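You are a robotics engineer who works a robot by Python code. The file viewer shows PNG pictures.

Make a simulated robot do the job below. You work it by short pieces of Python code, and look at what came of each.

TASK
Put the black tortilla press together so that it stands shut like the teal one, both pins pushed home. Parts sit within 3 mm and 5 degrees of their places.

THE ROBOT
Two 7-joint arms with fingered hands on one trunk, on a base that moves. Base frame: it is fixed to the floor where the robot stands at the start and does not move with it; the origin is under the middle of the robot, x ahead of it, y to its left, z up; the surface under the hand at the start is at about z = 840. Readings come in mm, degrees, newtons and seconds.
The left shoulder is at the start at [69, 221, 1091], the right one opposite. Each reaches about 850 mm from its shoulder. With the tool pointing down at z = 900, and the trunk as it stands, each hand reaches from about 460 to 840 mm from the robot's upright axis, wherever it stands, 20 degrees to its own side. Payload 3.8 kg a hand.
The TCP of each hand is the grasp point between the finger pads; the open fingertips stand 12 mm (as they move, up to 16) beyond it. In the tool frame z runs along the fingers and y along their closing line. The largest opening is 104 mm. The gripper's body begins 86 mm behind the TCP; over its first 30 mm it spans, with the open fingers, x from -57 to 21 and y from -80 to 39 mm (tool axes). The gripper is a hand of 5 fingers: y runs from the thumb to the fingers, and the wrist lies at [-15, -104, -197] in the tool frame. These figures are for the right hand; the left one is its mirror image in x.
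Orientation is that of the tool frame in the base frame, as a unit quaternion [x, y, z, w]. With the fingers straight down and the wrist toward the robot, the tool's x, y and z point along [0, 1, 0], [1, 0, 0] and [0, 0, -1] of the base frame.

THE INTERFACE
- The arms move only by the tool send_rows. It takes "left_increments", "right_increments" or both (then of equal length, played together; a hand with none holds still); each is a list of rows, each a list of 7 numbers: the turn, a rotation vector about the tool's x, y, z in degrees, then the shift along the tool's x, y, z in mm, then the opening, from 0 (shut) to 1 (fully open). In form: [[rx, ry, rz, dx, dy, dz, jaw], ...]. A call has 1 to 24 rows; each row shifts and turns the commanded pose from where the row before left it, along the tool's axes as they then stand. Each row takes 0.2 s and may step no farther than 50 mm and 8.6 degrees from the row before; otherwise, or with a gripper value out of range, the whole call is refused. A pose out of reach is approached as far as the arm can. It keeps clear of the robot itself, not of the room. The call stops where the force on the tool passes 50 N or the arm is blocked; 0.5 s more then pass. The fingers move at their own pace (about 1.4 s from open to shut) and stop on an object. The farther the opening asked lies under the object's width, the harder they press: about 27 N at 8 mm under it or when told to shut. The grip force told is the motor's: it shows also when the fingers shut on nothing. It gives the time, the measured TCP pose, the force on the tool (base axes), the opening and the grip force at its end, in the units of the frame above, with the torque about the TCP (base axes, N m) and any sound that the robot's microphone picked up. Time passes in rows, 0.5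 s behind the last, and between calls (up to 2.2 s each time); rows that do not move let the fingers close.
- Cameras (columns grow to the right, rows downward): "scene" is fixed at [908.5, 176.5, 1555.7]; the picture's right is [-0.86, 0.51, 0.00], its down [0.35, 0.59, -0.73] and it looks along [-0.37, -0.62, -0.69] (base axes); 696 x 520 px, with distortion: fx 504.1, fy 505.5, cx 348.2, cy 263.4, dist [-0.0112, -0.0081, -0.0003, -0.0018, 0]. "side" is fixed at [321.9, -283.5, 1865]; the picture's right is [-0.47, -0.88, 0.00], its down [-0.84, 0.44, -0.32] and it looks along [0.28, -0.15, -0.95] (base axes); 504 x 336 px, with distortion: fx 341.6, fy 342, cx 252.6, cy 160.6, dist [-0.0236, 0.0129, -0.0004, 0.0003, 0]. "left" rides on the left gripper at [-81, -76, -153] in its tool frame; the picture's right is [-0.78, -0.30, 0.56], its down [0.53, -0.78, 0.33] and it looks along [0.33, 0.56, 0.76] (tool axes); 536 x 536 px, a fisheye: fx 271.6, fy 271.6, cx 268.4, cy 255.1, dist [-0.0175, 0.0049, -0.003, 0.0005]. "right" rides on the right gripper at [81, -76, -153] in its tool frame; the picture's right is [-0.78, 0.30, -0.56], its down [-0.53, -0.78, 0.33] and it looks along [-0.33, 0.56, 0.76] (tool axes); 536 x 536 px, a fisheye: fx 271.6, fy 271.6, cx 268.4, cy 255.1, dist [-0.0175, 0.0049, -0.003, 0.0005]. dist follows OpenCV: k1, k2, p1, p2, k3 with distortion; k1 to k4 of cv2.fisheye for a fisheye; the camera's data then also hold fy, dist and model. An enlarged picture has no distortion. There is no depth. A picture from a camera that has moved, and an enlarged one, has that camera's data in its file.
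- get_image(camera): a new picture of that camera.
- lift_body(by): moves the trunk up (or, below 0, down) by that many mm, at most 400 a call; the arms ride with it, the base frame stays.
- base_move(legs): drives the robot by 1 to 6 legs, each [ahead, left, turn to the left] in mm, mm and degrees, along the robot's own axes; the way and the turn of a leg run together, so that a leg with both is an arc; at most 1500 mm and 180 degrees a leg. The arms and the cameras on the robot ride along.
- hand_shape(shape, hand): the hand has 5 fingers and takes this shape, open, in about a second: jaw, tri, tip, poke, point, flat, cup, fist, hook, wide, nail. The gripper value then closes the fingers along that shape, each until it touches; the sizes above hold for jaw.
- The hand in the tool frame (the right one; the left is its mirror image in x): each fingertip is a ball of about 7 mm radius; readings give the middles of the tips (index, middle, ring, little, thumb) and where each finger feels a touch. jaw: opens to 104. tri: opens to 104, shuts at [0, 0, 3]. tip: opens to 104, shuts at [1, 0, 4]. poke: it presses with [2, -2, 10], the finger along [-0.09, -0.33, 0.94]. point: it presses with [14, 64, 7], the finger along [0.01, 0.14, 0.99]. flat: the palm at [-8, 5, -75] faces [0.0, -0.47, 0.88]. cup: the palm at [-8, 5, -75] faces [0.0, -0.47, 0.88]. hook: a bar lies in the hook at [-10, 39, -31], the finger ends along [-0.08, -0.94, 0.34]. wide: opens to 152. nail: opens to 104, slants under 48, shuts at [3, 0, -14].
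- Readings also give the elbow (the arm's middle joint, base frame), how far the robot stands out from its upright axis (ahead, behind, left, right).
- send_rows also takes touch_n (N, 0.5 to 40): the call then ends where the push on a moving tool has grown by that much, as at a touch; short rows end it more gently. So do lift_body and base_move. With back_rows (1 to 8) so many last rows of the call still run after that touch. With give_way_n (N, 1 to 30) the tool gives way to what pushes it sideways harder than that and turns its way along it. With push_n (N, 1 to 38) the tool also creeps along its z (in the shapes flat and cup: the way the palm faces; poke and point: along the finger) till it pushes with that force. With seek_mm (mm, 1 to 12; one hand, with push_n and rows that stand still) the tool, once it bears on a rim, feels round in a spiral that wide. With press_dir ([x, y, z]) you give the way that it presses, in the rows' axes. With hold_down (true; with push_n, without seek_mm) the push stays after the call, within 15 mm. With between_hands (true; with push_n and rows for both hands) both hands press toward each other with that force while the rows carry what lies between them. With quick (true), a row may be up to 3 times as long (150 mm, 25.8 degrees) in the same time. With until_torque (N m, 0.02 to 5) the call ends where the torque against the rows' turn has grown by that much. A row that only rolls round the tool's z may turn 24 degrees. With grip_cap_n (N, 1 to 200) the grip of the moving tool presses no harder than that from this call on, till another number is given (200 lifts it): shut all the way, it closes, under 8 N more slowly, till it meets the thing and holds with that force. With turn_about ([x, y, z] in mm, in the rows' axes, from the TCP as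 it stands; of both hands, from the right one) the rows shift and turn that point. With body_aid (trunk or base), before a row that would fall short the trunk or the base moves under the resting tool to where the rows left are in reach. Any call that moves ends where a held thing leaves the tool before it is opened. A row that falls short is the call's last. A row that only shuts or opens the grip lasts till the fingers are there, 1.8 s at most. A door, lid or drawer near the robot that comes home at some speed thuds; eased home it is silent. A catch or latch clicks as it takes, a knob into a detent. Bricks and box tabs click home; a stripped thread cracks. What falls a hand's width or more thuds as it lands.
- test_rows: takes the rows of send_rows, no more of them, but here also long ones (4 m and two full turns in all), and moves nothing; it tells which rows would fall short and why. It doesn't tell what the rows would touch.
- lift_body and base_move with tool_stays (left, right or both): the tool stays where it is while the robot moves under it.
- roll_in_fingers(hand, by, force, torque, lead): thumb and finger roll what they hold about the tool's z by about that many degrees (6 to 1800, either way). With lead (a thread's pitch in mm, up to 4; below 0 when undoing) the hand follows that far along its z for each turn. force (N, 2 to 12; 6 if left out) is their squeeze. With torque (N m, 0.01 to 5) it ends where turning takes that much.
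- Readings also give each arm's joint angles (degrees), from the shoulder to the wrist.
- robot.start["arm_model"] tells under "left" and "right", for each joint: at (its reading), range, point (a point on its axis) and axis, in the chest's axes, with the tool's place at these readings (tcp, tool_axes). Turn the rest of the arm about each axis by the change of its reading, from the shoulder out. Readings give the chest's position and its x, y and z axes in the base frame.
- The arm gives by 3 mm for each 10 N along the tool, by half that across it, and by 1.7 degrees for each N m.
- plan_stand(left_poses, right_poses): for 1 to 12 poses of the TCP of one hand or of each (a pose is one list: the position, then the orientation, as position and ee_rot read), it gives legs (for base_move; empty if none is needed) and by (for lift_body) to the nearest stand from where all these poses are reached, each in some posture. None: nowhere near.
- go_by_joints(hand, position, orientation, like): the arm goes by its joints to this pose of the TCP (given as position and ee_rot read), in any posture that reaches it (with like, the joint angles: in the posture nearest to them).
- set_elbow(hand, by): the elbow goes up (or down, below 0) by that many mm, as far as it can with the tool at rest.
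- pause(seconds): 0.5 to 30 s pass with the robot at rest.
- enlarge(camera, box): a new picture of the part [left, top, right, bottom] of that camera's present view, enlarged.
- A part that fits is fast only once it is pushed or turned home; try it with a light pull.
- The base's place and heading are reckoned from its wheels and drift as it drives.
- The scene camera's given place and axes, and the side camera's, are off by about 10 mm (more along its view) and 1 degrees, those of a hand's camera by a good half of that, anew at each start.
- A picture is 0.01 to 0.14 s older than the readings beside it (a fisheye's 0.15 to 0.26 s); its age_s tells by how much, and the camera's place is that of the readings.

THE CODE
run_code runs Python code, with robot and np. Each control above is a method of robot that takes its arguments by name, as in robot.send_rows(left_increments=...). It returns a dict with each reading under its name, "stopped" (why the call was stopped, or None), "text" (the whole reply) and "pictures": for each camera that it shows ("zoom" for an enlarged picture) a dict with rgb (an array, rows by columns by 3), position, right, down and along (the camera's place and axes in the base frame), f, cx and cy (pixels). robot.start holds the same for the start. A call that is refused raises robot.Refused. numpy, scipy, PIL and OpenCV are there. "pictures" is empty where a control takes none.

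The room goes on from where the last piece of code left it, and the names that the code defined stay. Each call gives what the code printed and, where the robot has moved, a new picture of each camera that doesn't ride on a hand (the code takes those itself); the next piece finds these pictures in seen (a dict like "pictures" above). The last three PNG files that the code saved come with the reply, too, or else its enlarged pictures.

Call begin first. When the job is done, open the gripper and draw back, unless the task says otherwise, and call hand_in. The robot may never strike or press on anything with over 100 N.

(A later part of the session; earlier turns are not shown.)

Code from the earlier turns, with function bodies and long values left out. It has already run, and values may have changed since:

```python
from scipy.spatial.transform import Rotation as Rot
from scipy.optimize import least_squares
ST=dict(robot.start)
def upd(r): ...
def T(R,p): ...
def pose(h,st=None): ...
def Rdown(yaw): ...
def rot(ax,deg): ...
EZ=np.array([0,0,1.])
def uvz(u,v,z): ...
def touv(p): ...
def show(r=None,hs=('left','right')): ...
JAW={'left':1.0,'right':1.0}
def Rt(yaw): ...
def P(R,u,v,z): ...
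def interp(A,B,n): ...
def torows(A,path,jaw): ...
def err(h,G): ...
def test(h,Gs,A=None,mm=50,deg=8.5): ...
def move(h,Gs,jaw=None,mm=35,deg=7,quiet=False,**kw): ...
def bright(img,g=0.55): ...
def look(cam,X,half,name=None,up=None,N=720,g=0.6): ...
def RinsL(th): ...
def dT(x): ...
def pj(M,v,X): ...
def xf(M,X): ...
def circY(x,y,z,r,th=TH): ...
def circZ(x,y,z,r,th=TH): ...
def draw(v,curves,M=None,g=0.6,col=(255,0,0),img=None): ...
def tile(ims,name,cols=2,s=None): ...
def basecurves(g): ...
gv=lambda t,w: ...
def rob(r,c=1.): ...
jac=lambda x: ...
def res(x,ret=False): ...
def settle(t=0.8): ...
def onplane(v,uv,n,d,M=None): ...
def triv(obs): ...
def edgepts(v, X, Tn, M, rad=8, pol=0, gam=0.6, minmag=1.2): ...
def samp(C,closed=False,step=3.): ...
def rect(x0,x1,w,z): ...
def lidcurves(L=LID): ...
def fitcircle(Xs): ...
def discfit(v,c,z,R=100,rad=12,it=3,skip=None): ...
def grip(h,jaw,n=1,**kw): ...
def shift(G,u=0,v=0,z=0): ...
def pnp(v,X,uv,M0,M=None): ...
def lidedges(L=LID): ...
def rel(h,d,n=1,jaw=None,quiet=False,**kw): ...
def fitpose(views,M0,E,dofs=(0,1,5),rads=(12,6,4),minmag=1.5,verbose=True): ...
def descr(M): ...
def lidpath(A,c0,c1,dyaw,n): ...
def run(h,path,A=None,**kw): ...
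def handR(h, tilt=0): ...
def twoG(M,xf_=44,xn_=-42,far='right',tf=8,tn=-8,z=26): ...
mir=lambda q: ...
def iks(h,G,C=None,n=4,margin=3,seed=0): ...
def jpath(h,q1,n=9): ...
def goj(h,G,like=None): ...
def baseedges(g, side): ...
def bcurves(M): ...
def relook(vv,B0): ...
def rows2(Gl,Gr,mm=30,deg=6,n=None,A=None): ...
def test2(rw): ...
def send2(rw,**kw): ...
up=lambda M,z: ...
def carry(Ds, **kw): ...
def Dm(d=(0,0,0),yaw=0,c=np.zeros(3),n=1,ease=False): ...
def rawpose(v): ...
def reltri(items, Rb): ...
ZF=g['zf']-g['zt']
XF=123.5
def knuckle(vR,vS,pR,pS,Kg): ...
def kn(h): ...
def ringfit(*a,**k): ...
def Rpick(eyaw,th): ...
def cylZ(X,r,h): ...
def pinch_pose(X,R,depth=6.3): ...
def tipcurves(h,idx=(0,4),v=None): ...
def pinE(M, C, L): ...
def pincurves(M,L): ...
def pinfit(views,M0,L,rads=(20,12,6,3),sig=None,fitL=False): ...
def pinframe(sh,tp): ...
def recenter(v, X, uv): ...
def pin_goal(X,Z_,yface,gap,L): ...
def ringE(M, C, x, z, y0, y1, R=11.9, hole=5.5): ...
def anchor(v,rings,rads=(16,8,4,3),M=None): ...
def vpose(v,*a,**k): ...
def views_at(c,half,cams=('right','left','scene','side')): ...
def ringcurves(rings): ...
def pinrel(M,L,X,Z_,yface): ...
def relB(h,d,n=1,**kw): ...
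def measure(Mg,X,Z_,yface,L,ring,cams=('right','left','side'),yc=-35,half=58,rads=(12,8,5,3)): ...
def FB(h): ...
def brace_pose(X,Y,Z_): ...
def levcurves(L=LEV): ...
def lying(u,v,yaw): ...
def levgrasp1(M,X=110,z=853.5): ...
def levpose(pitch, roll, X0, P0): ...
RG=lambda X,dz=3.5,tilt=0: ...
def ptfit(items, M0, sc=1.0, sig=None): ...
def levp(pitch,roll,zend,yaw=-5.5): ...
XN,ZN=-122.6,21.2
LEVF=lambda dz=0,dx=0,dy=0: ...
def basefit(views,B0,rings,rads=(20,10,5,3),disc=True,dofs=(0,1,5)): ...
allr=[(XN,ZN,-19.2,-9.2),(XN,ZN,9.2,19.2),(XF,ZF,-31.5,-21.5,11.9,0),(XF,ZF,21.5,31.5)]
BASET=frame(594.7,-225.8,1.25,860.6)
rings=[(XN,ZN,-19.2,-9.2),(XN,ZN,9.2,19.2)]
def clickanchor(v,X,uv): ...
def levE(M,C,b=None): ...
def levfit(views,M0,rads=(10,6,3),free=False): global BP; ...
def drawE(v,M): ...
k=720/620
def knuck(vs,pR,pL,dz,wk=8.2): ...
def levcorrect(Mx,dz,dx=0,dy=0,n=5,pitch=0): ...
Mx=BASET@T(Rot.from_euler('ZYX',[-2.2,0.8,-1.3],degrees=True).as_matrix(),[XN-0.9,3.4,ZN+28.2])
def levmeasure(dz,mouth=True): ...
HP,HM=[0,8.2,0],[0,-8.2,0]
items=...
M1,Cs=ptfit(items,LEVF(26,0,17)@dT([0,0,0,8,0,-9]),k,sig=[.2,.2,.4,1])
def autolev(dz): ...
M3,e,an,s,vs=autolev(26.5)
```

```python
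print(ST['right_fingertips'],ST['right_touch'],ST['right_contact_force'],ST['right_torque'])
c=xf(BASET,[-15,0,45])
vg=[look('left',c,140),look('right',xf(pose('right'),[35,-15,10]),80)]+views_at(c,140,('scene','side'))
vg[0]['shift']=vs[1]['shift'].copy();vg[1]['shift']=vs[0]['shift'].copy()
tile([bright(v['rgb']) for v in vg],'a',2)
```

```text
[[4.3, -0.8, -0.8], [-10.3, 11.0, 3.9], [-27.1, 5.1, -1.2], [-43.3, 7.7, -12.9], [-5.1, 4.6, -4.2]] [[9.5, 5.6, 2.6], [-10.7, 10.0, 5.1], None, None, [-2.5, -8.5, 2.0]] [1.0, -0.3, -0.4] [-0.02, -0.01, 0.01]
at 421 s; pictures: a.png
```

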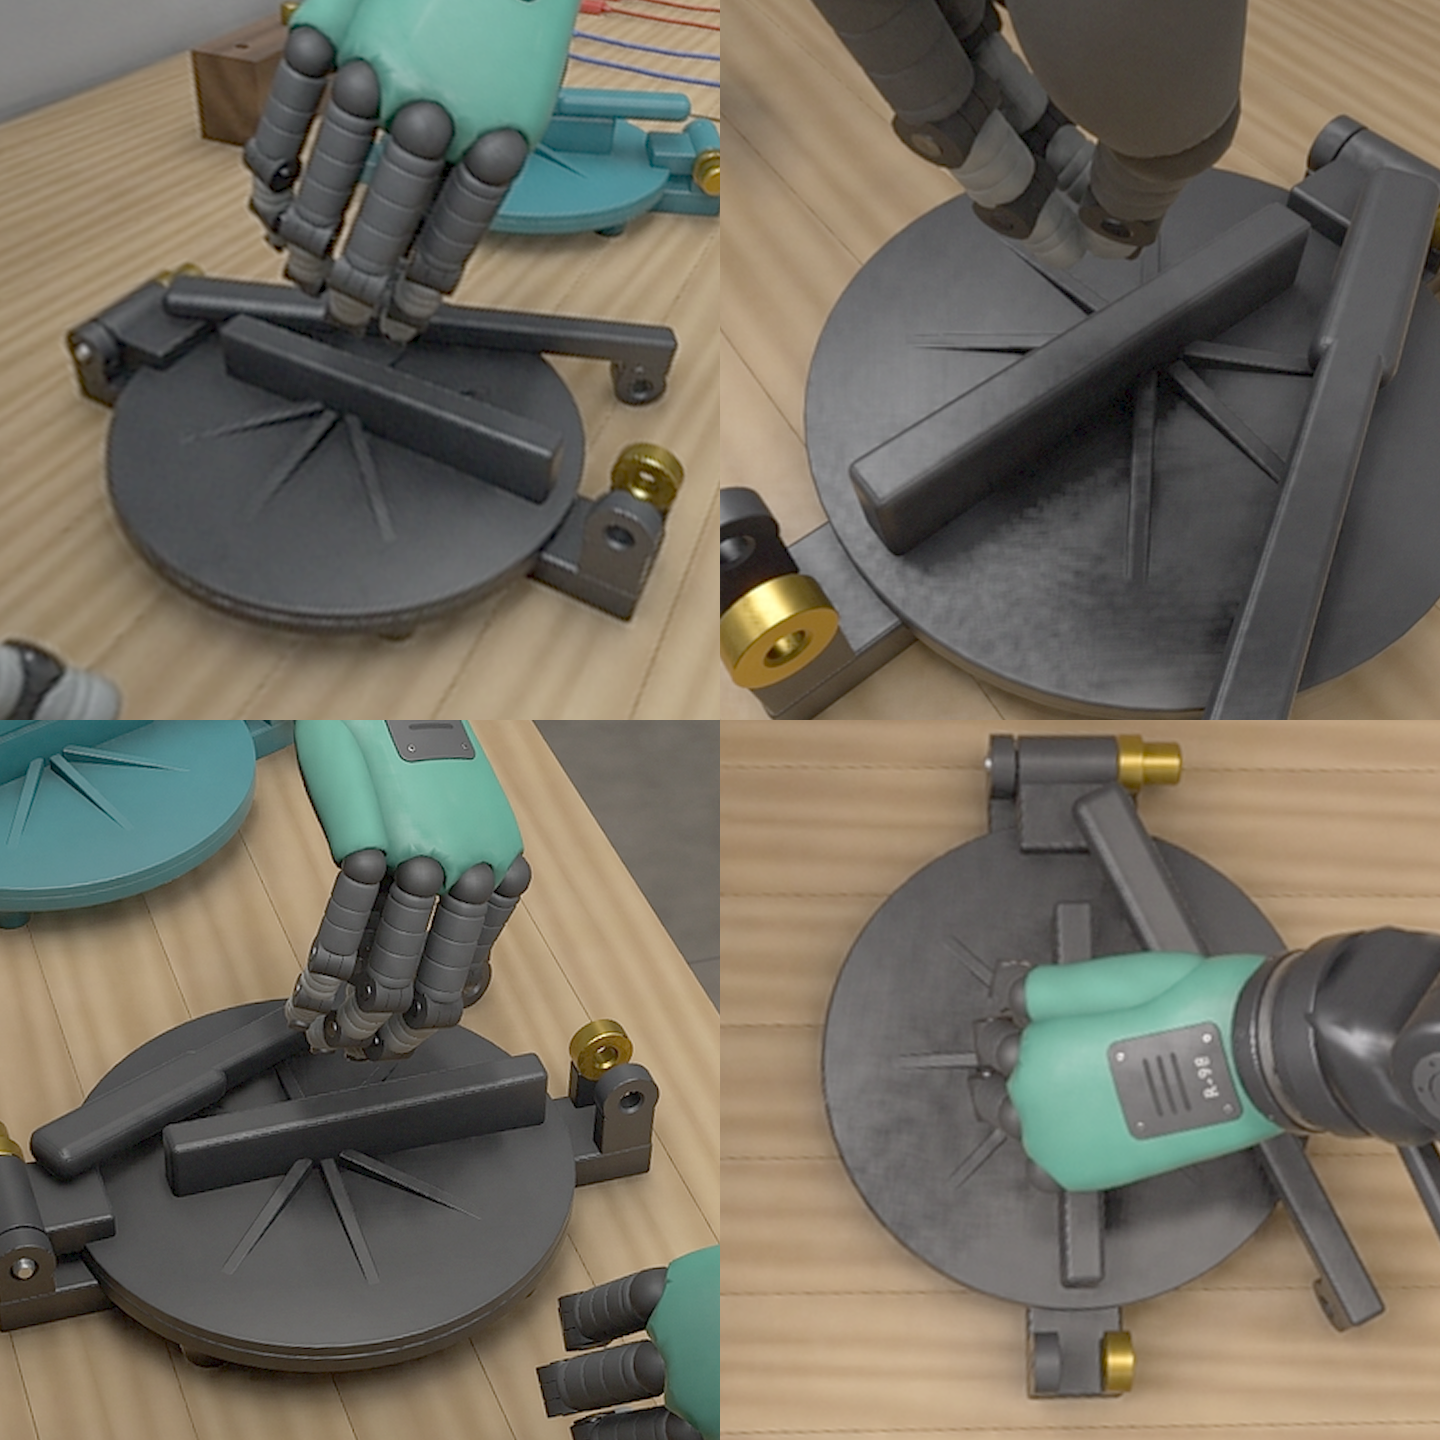

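```python
grip('right',0.3,3)
G=P(Rt(90),560,-300,985)
move('right',[up(pose('right'),30),G],mm=15,deg=4)
r=upd(robot.hand_shape(shape='tri',hand='right'));grip('right',0.3,4)
r=upd(robot.hand_shape(shape='tri',hand='left'));grip('left',0.3,4)
Gl=P(Rt(-80),660,-110,985)
if test('left',Gl): move('left',Gl)
settle()
c=xf(BASET,[0,-50,15])
vg=[look('left',c,150),look('right',c+uvz(-20,0,0),130)]+views_at(c,150,('scene','side'))
tile([bright(v['rgb']) for v in vg],'a',2)
```

```text
right uvz [ 570.93 -224.31  934.1 ] F [0.7, 0.9, 0.9] Tq [-0.01, 0.01, -0.01] w 31.0 g 0.1 q [101  49 -83 100 114 -63 -68]
   tips [[6.7, 22.2, 3.7], [-11.4, 22.6, 3.9], [-27.6, 23.3, -0.3], [-43.6, 25.0, -11.9], [0.4, -23.8, 3.3]]
right uvz [ 558.54 -300.26  984.1 ] F [0.3, -0.2, 0.0] Tq [0.0, 0.01, -0.03] w 31.0 g 0.1 q [107  54 -82  93 122 -77 -51]
   err [1.46 0.26 0.9 ] 0.49
right uvz [ 558.62 -299.91  983.8 ] F [-0.7, 0.1, 0.6] Tq [-0.01, 0.01, 0.03] w 31.4 g 0.0 q [107  54 -82  93 122 -77 -51]
   tips [[8.0, 23.0, 4.0], [-9.3, 21.1, 4.1], [-24.5, -7.4, -54.5], [-36.1, -7.4, -61.1], [-0.1, -23.9, 2.8]]
left uvz [520.94 -49.48 930.8 ] F [0.0, 0.1, 0.0] Tq [0.0, -0.02, -0.01] w 32.4 g 0.0 q [ 50  69 -39 133  63 -52  74]
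   tips [[-7.8, 21.8, 4.1], [8.9, 21.9, 3.5], [24.6, -6.5, -55.8], [35.6, -8.5, -61.4], [0.0, -23.0, 4.2]]
left 11 rows: every row is in reach
left uvz [ 658.62 -110.18  984.1 ] F [-0.3, 0.2, -0.9] Tq [-0.03, 0.01, -0.01] w 32.4 g 0.1 q [ 91  20 -52  65  89 -87 -39]
   err [1.38 0.18 0.9 ] 0.19
at 435 s; pictures: scene, side, a.png
```

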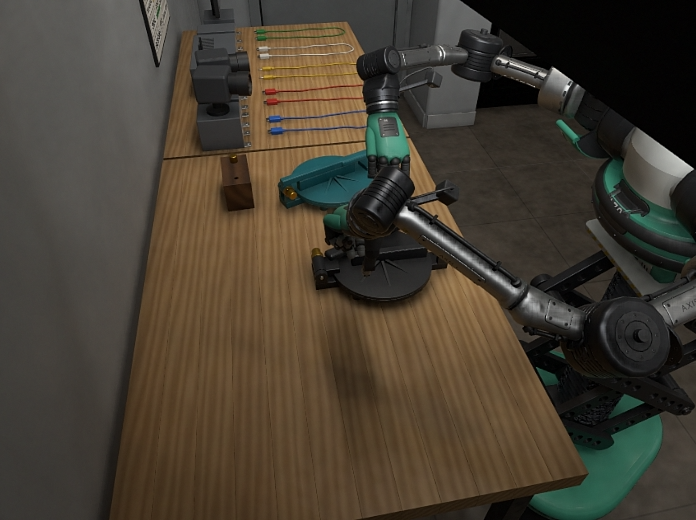

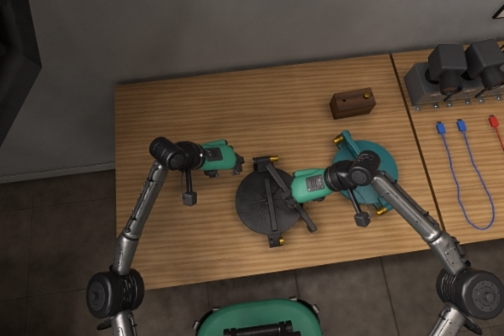

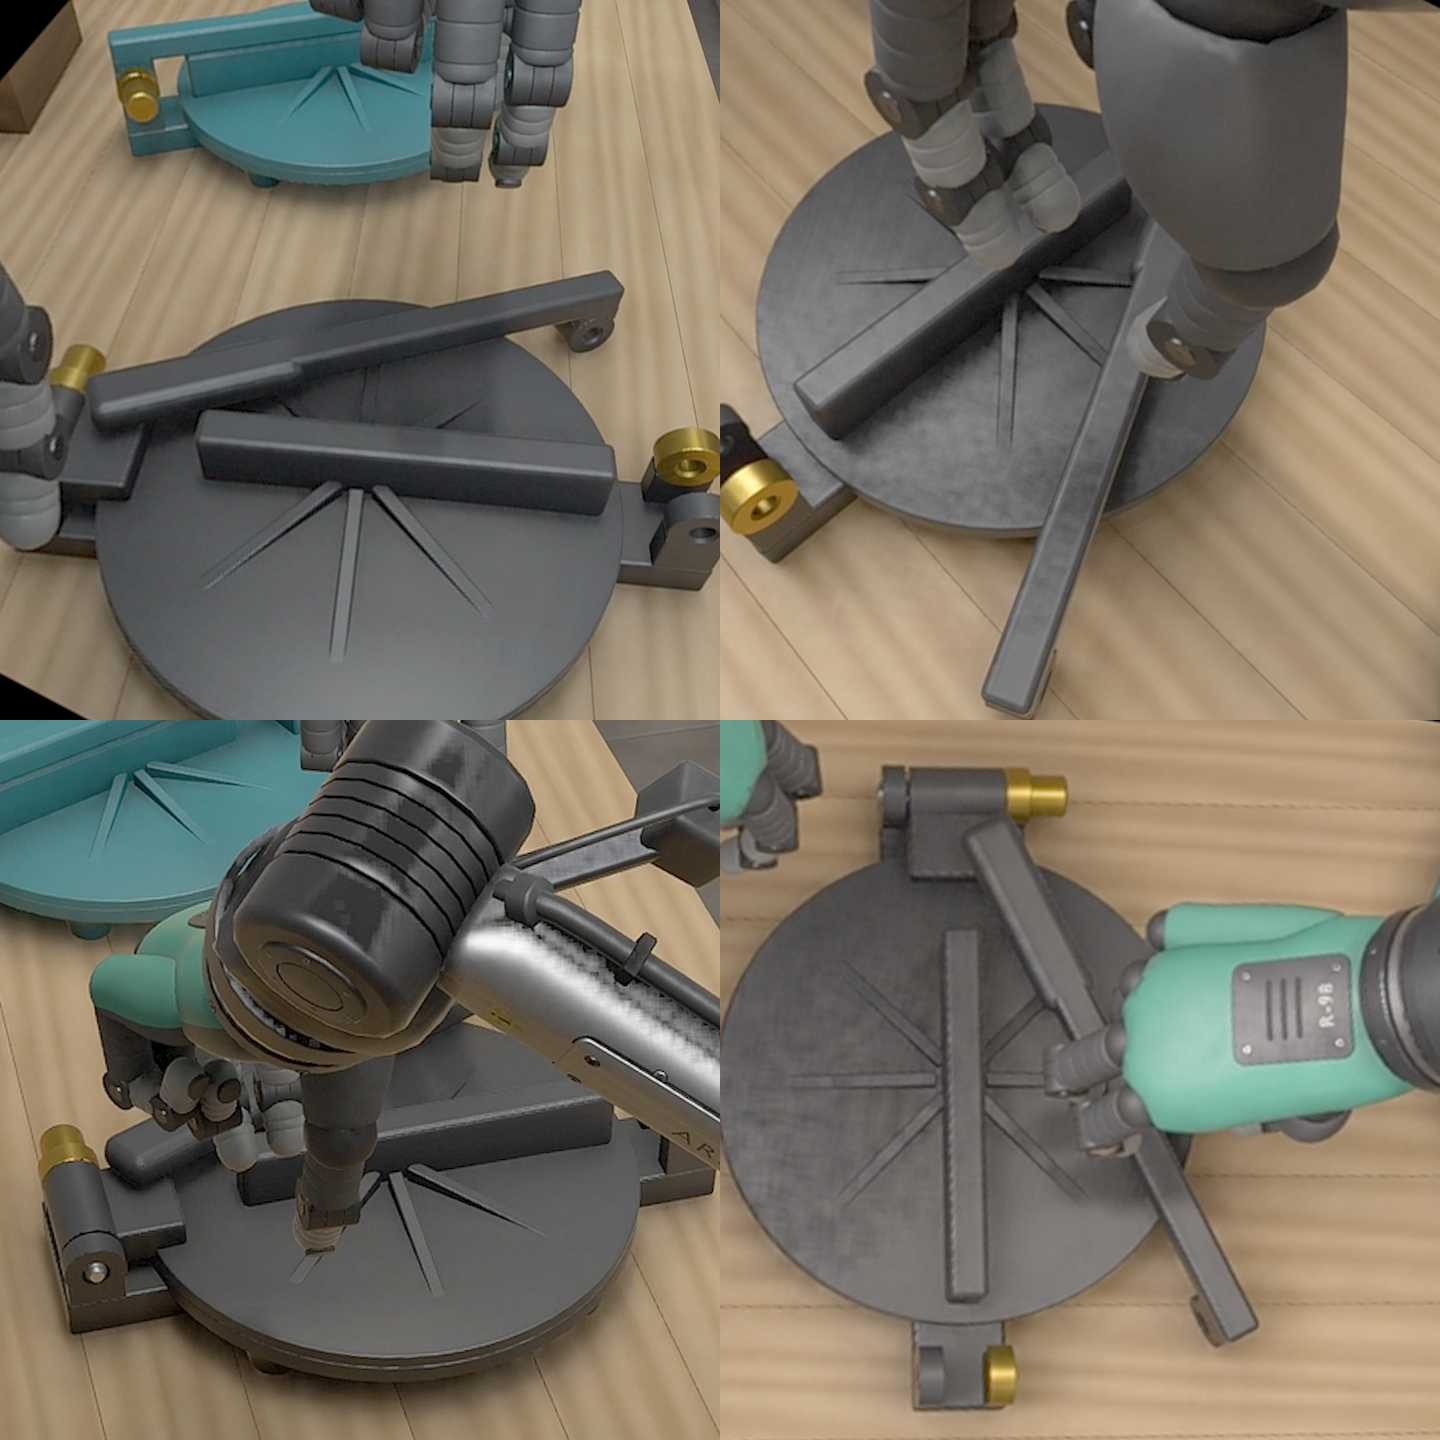

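```python
for v in vg[:2]: basefit([v],BASET,allr,rads=(8,5,3))
print(anchor(vg[3],rings+[(XF,ZF,-31.5,-21.5,11.9,0)],rads=(8,5,3)))
items=[(vg[0],[(HP,(593,334)),([228.5,0,19],(96,400)),([-9.5,-6,26],(610,272))]),(vg[1],[([-10,0,26],(286,703))]),(vg[3],[([-10,0,26],(525,611)),([227,0,26],(263,103))])]
M0=BASET@T(Rot.from_euler('ZYX',[25,-3,0],degrees=True).as_matrix(),[-100,-110,-8])
M1,Cs=ptfit(items,M0,sig=[.7,.7,1.5])
M3=levfit([vg[0],vg[1],vg[3]],M1,rads=(6,4,3))
for X in(0,35,104,165,228): print(X,xf(np.linalg.inv(BASET)@M3,[X,0,12]))
tile([drawE(v,M3) for v in (vg[0],vg[1],vg[3])],'a',3,600)
```

```text
base uvz [ 593.71 -228.14  860.6 ] yaw 0.97 pitch 0.00 roll 0.00 inl 241 309
base uvz [ 594.21 -227.83  860.6 ] yaw -0.08 pitch 0.00 roll 0.00 inl 149 204
[ 0.08 -0.05  0.02]
uvz [ 500.23 -339.56  852.09] yaw 28.19 pitch -5.38 roll -1.68 res 2.4 offs [-1.    0.31 -0.07  0.72  0.42  1.57]
lever hinge rel [  25.63 -110.98  -29.21] yaw,pitch,roll [27.37 -5.3   1.19] [12.  26.3  6.5  8.2]
0 [ -97.84 -111.71    3.93]
35 [-66.89 -95.69   7.17]
104 [ -5.87 -64.11  13.55]
165 [ 48.07 -36.19  19.19]
228 [103.78  -7.36  25.01]
at 435 s; pictures: a.png
```

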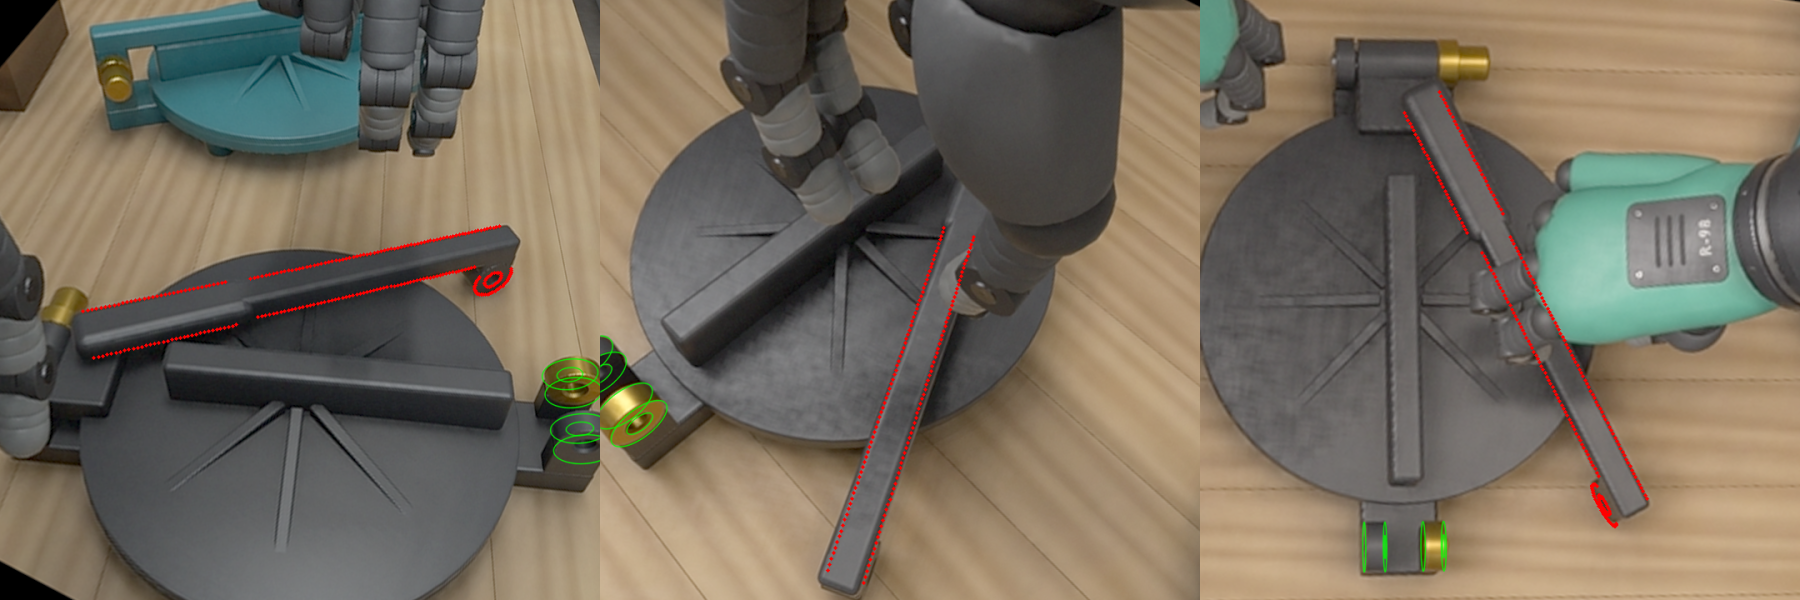

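```python
def Mlev(p): return BASET@T(Rot.from_euler('ZYX',[p[2],-3.3,p[3]],degrees=True).as_matrix(),[p[0],p[1],-8.4])
def f(p):
    M=Mlev(p);out=[]
    for i,(v,pts) in enumerate(items):
        C=vpose(v);C[:3,3]+=C[:3,:2]@p[4+2*i:6+2*i];out.append((pj(C,v,xf(M,[a for a,b in pts]))-np.array([b for a,b in pts])).ravel()/3)
    return np.concatenate(out+[p[4:]/1.,[p[3]/2]])
o=least_squares(f,np.r_[-98,-111,27,0,np.zeros(6)]);print(o.x,np.abs(o.fun).max());M3=Mlev(o.x)
tile([drawE(v,M3) for v in (vg[0],vg[1],vg[3])],'a',3,600)
def HG(h,X,Zc,tilt=0): return T(rot([0,1,0],tilt)@Rdown(90 if h=='right' else -90),[X,0,Zc+3.7])
for nm,M in(('pick',M3),('place',LEVF(0))):
    for h,G in(('right',M@HG('right',36,17.5,-3)),('left',M@HG('left',165,17.5,3))):
        s=iks(h,G,n=0);print(nm,h,touv(G[:3,3]),[(a,b.astype(int).tolist()) for a,b,c in s[:2]])
```

```text
[ -97.21 -111.49   25.95   -0.38   -1.36    1.02    0.09    0.6     0.94    0.82] 2.2007402992018874
pick right [ 530.76 -323.39  875.44] [(38.0, [103, 57, -93, 95, 126, -76, -87]), (36.0, [95, 57, -84, 95, 122, -79, -85])]
pick left [ 645.3  -264.52  882.86] [(32.0, [109, 9, -103, 67, 107, -45, -9]), (30.0, [86, 7, -67, 67, 72, -65, -9])]
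place right [ 508.12 -227.69  903.  ] [(34.0, [101, 54, -87, 110, 111, -61, -41]), (34.0, [70, 46, -51, 110, 94, -80, -37])]
place left [ 637.09 -224.88  903.  ] [(32.0, [105, 9, -93, 54, 123, -65, -49]), (29.0, [89, 6, -62, 54, 92, -79, -45])]
at 435 s; pictures: a.png
```

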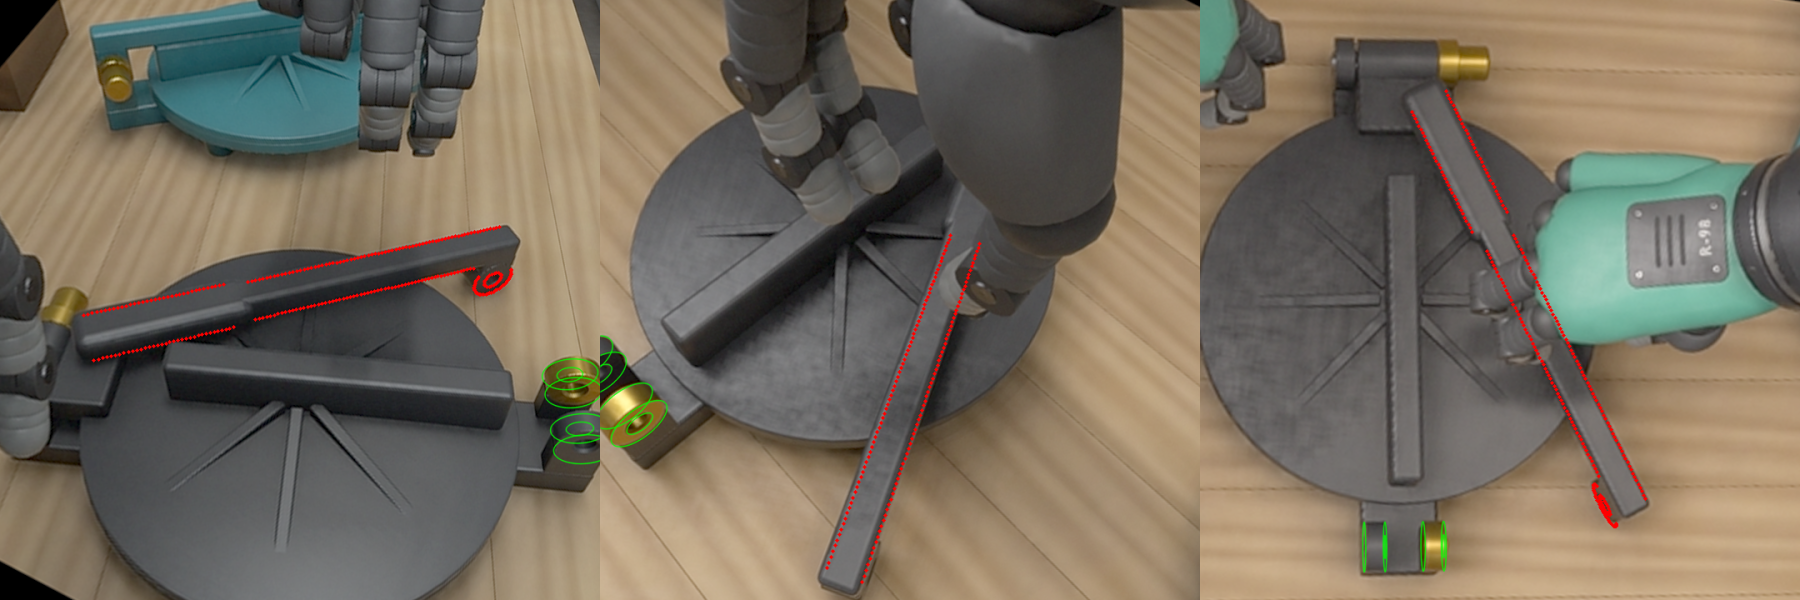

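```python
GG=lambda M:{'right':M@HG('right',24,17.5,0),'left':M@HG('left',128,17.5,0)}
G=GG(M3);JAW['left']=JAW['right']=0.27
move('right',up(G['right'],45),mm=15,deg=4)
if test('left',[up(G['left'],70),up(G['left'],45)]): move('left',[up(G['left'],70),up(G['left'],45)],mm=15,deg=4)
settle();show()
vg=[look('left',xf(M3,[110,0,19]),125),look('right',xf(M3,[45,0,15]),70)]
tile([drawE(v,M3) for v in vg],'a',2)
```

```text
right uvz [ 520.03 -328.52  921.1 ] F [-0.4, -0.1, 0.0] Tq [0.01, -0.01, 0.02] w 28.6 g 0.0 q [100  57 -83  95 125 -86 -80]
   err [ 0.07 -0.35 -1.35] 0.36
left 5 rows: every row is in reach
left uvz [ 613.2  -281.63  925.5 ] F [0.2, 0.2, -0.2] Tq [-0.02, -0.01, 0.01] w 30.0 g 0.1 q [ 88   8 -66  77  68 -70   0]
   err [-0.75  0.23  0.23] 0.22
left uvz [ 613.29 -281.6   925.8 ] F [0.6, 0.1, 0.6] Tq [-0.02, -0.01, 0.0] w 30.0 g 0.0 q [ 88   8 -66  77  68 -70   0]
right uvz [ 520.23 -328.76  921.  ] F [0.1, 0.5, -0.3] Tq [0.02, 0.02, 0.0] w 28.6 g 0.0 q [100  57 -83  95 125 -86 -79]
at 441 s; pictures: scene, side, a.png
```

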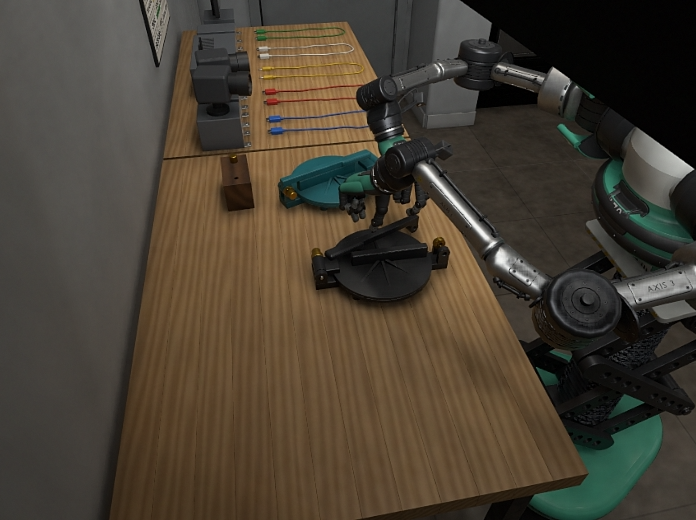

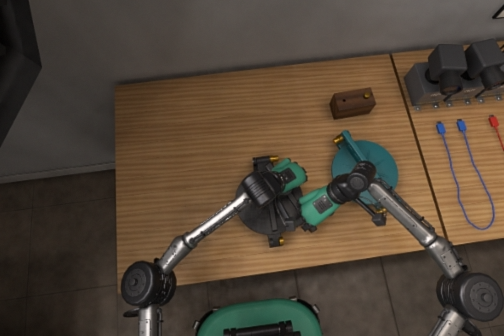

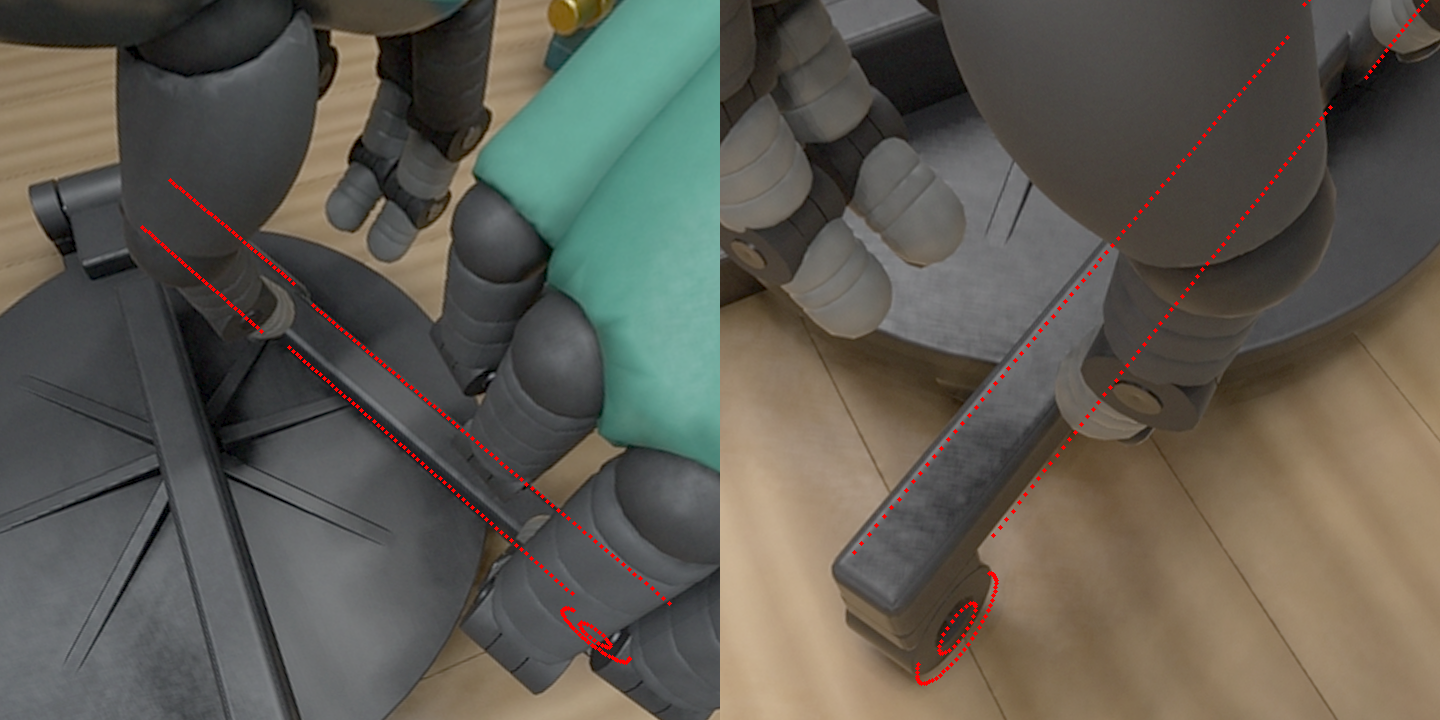

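```python
M3=M3@dT([0,0.8,0.4,0,0,0]);G=GG(M3)
send2(rows2(up(G['left'],16),up(G['right'],16),mm=6))
r=send2(rows2(G['left'],G['right'],mm=2.5),touch_n=2.5)
r=settle(0.5);print(err('left',G['left']),err('right',G['right']))
vg=[look('left',xf(M3,[128,0,19]),45),look('right',xf(M3,[24,0,15]),45)]
if not r.get('left_touch') and not r.get('right_touch'):
    JAW['left']=JAW['right']=0.0
    r=send2({h+'_increments':[[0,0,0,0,0,0,0.]]*4 for h in('left','right')},grip_cap_n=14)
    r=settle(0.8);show(r)
    vg+=[look('left',xf(M3,[128,0,19]),45),look('right',xf(M3,[24,0,15]),45)]
tile([drawE(v,M3) for v in vg],'a',2,560)
```

```text
left uvz [ 613.1  -280.28  896.3 ] F [0.4, -0.2, -0.7] Tq [0.01, -0.03, -0.01] w 30.0 g 0.1 q [ 85   8 -67  78  66 -68   0]
right uvz [ 520.3  -328.95  890.4 ] F [-0.4, -0.4, 0.6] Tq [0.02, 0.01, 0.0] w 28.6 g 0.0 q [ 98  57 -85  96 124 -82 -82]
left uvz [ 611.53 -281.74  882.1 ] F [0.0, 0.0, 1.7] Tq [0.05, 0.0, 0.03] w 27.9 g 0.1 q [ 84   8 -68  78  65 -67  -1]
right uvz [ 520.31 -327.02  875.3 ] F [-0.9, 0.1, -0.4] Tq [0.03, -0.01, 0.03] w 28.6 g 0.1 q [ 96  57 -85  96 123 -81 -83]
left_touch [None, None, None, None, [-2.8, -24.8, 11.4]]
(array([ 0.53,  1.04, -0.97]), np.float64(0.27)) (array([-0.57, -0.92, -0.06]), np.float64(0.2))
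at 445 s; pictures: scene, side, a.png
```

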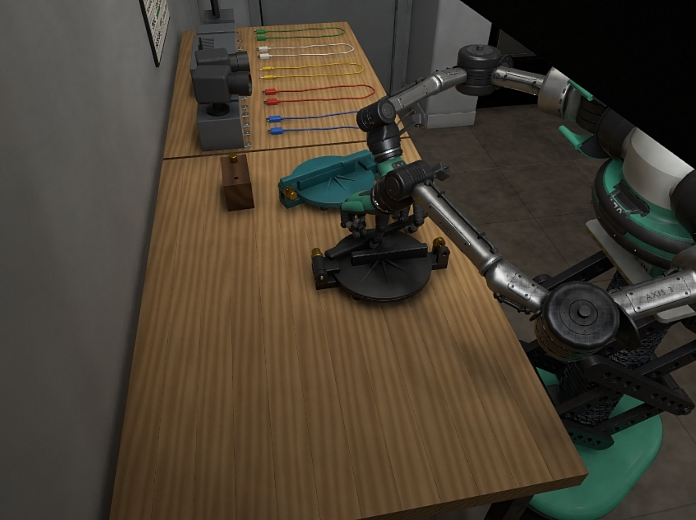

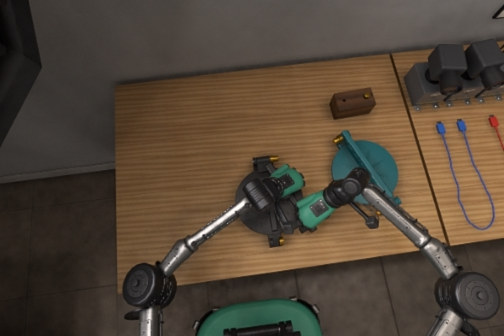

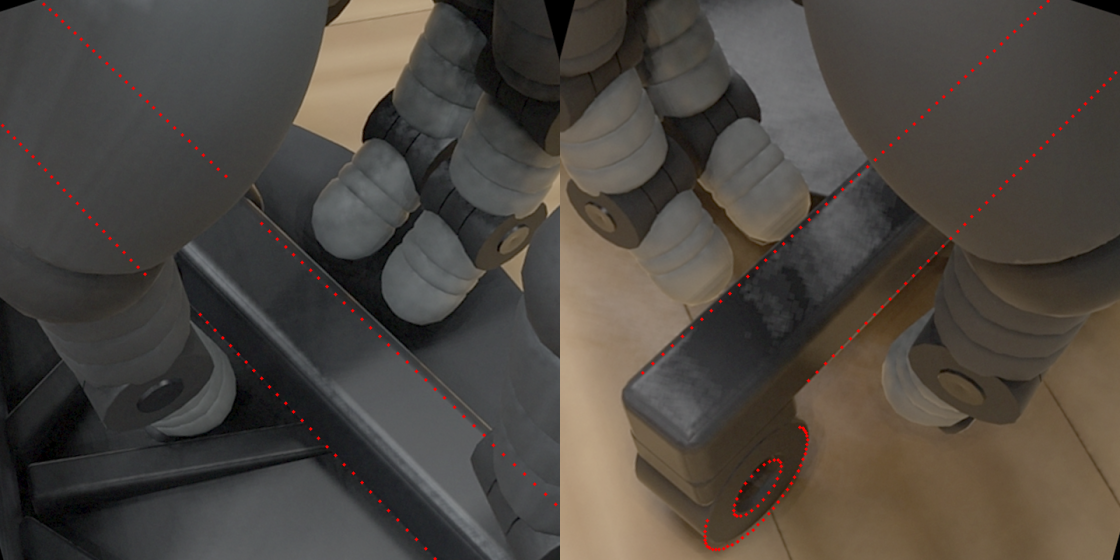

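```python
rel('left',(0,0,0.6),1,quiet=True)
JAW['left']=JAW['right']=0.0
r=send2({h+'_increments':[[0,0,0,0,0,0,0.]]*4 for h in('left','right')},grip_cap_n=14)
r=settle(0.8);show(r)
vg=[look('left',xf(M3,[128,0,19]),45),look('right',xf(M3,[24,0,15]),45)]
CMD={h:pose(h) for h in('left','right')}
carry(Dm((0,0,9),n=6,ease=True));r=settle(0.8);show(r)
M4=shift(M3,z=8)
vg+=[look('left',xf(M4,[128,0,19]),45),look('right',xf(M4,[24,0,15]),45)]
tile([drawE(v,M) for v,M in zip(vg,(M3,M3,M4,M4))],'a',2,560)
```

```text
left uvz [ 610.75 -281.4   882.5 ] F [-0.6, -0.8, -0.5] Tq [0.03, -0.01, -0.02] w 12.7 g 14.2 q [ 84   8 -68  78  65 -67  -1]
right uvz [ 520.29 -327.24  875.2 ] F [-0.5, 0.2, -0.3] Tq [0.03, -0.02, -0.01] w 12.5 g 14.0 q [ 96  57 -85  96 123 -81 -83]
left_touch [[-8.2, 6.0, 3.2], [9.1, 6.1, 3.5], None, None, [0.0, -9.9, 3.2]]
right_touch [[8.3, 9.2, 4.1], [-7.9, 9.6, 4.2], None, None, [-0.1, -6.6, 1.4]]
left uvz [ 610.84 -281.36  882.5 ] F [-0.1, -0.1, 0.5] Tq [-0.02, -0.01, -0.02] w 12.7 g 13.9 q [ 84   8 -68  78  65 -67  -1]
right uvz [ 520.29 -327.24  875.3 ] F [0.1, 0.3, -0.2] Tq [0.02, 0.01, -0.02] w 11.8 g 13.5 q [ 96  57 -85  96 123 -81 -83]
left_touch [[-7.7, 6.0, 3.8], [9.4, 5.6, 3.0], None, None, [0.1, -9.9, 3.1]]
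right_touch [[7.1, 9.3, 3.2], [-8.2, 8.8, 4.2], None, None, [0.6, -7.2, 3.1]]
left uvz [ 611.44 -281.24  888.9 ] F [0.2, 0.1, -3.9] Tq [-0.01, -0.02, 0.02] w 10.8 g 13.4 q [ 85   8 -67  78  65 -68   0]
right uvz [ 519.97 -327.25  883.2 ] F [-0.8, 0.1, -1.1] Tq [0.03, -0.02, -0.01] w 11.4 g 13.9 q [ 97  57 -85  96 123 -82 -82]
left_touch [[-8.2, 6.0, 2.8], [8.2, 6.2, 4.2], None, None, [-0.2, -9.8, 3.5]]
right_touch [[7.4, 8.3, 4.0], [-8.1, 8.7, 4.4], None, None, [-0.3, -6.9, 2.9]]
left uvz [ 611.53 -281.2   888.8 ] F [-0.5, 0.4, -4.0] Tq [-0.01, -0.02, 0.0] w 11.4 g 14.0 q [ 85   8 -68  78  65 -68   0]
right uvz [ 519.97 -327.25  883.2 ] F [0.1, 0.6, -1.3] Tq [-0.05, -0.02, -0.04] w 11.8 g 14.3 q [ 97  57 -85  96 123 -82 -82]
left_touch [[-9.3, 5.6, 2.7], [8.3, 6.4, 4.3], None, None, [0.2, -10.2, 3.3]]
right_touch [[7.7, 7.7, 3.4], [-7.3, 8.2, 4.1], None, None, [-0.6, -7.5, 3.3]]
at 450 s; pictures: scene, side, a.png
```

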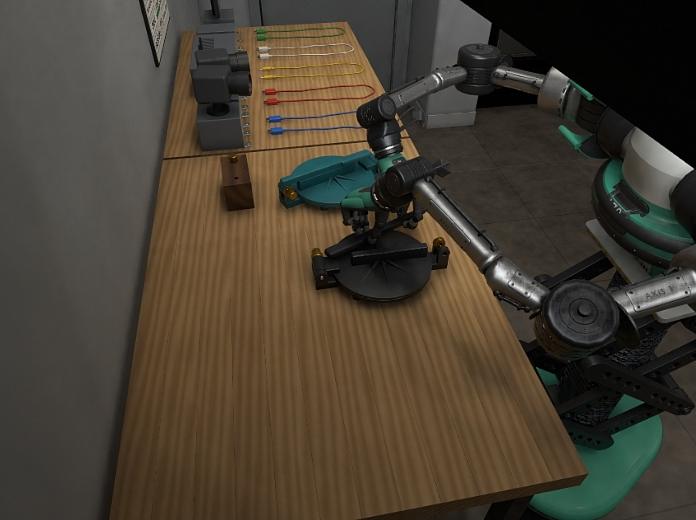

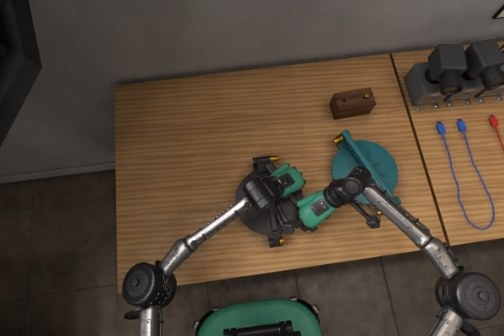

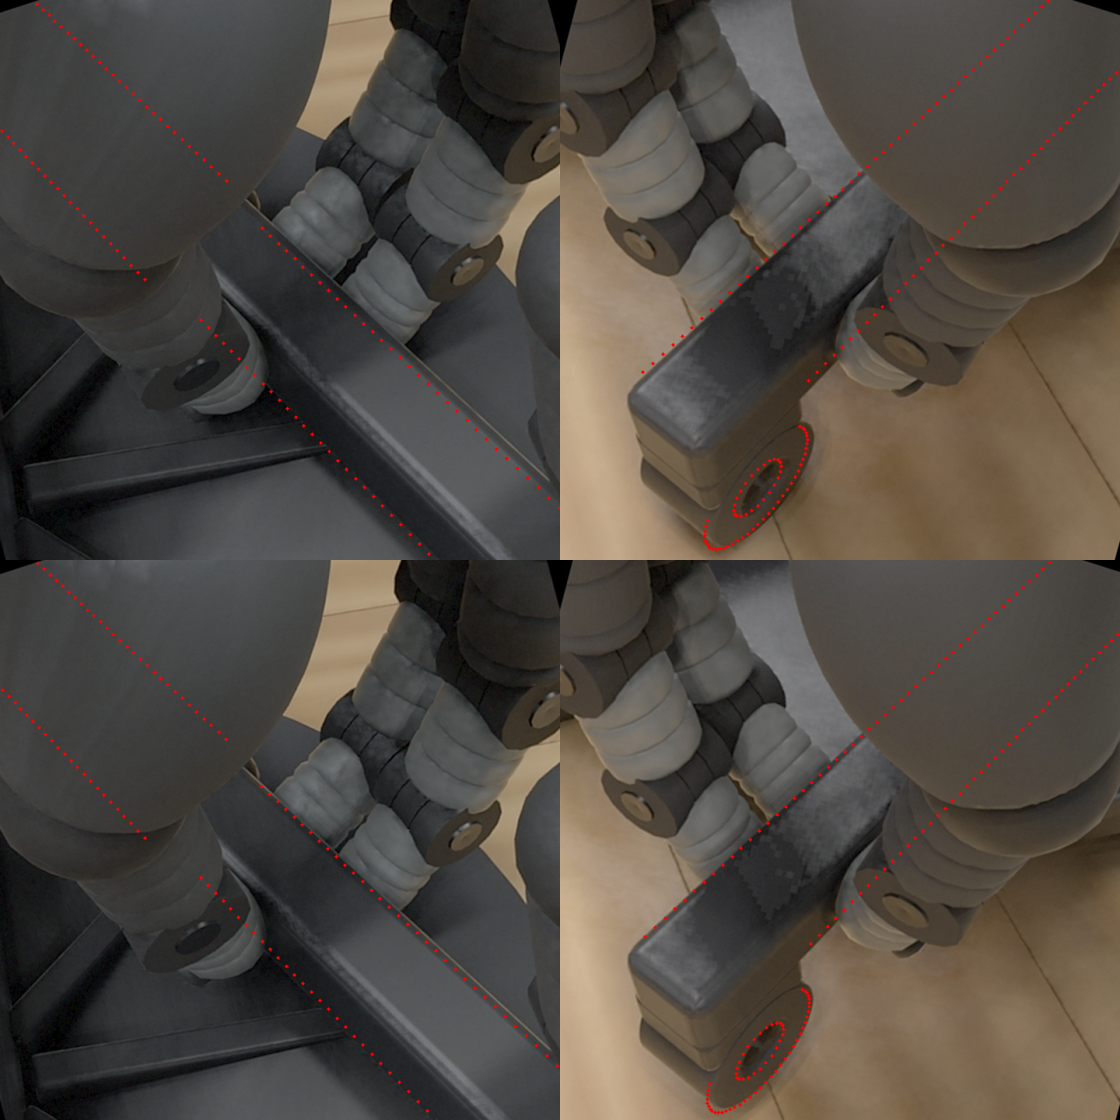

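```python
def carryto(Mfrom,Mto,n):
    rv=Rot.from_matrix(Mfrom[:3,:3].T@Mto[:3,:3]).as_rotvec();Ds=[];c=np.array([76,0,19.])
    for i in range(1,n+1):
        s=(1-np.cos(np.pi*i/n))/2;R=Mfrom[:3,:3]@Rot.from_rotvec(rv*s).as_matrix();p=xf(Mfrom,c)*(1-s)+xf(Mto,c)*s
        Ds.append(T(R,p-R@c)@np.linalg.inv(Mfrom))
    return Ds
M5=BASET@T(rot(EZ,26),[-97.5,-110.8,ZN+30])
D1=carryto(M4,M5,8);D2=[Dk@D1[-1] for Dk in carryto(M5,LEVF(30),16)]
if test2({h+'_increments':torows(CMD[h],[Dk@CMD[h] for Dk in D1+D2],JAW[h]) for h in CMD}):
    r=carry(D1+D2);r=settle(0.7);show(r)
    c=xf(BASET,[XN+15,0,ZN+20]);vs=views_at(c,52,('right','left','scene','side'))
    tile([drawE(v,LEVF(30)) for v in vs],'a',2,600)
```

```text
every row is in reach
left uvz [ 599.16 -225.53  934.9 ] F [-0.4, 1.0, -4.5] Tq [0.03, -0.01, -0.04] w 11.7 g 13.9 q [ 87  12 -59  72  88 -80 -35]
right uvz [ 496.92 -227.78  933.  ] F [1.2, -0.2, -0.6] Tq [0.02, 0.01, -0.02] w 11.6 g 13.8 q [105  54 -87 110 116 -65 -39]
left_touch [[-9.2, 5.8, 4.6], [9.5, 6.1, 3.6], None, None, [0.9, -10.6, 2.9]]
right_touch [[9.3, 7.3, 4.1], [-9.1, 9.5, 3.6], None, None, [0.6, -7.4, 3.6]]
left uvz [ 599.31 -225.36  934.7 ] F [0.1, -0.1, -3.5] Tq [0.0, 0.01, -0.08] w 11.7 g 14.1 q [ 87  12 -59  72  88 -80 -35]
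right uvz [ 497.05 -227.84  932.9 ] F [0.5, -0.5, -0.9] Tq [-0.02, 0.0, 0.03] w 11.6 g 14.2 q [105  54 -87 110 116 -65 -39]
left_touch [[-8.0, 5.4, 3.4], [10.6, 6.2, 3.2], None, None, [-0.2, -10.2, 2.6]]
right_touch [[9.3, 8.2, 3.9], [-8.7, 7.9, 4.4], None, None, [-0.5, -7.8, 3.2]]
at 456 s; pictures: scene, side, a.png
```

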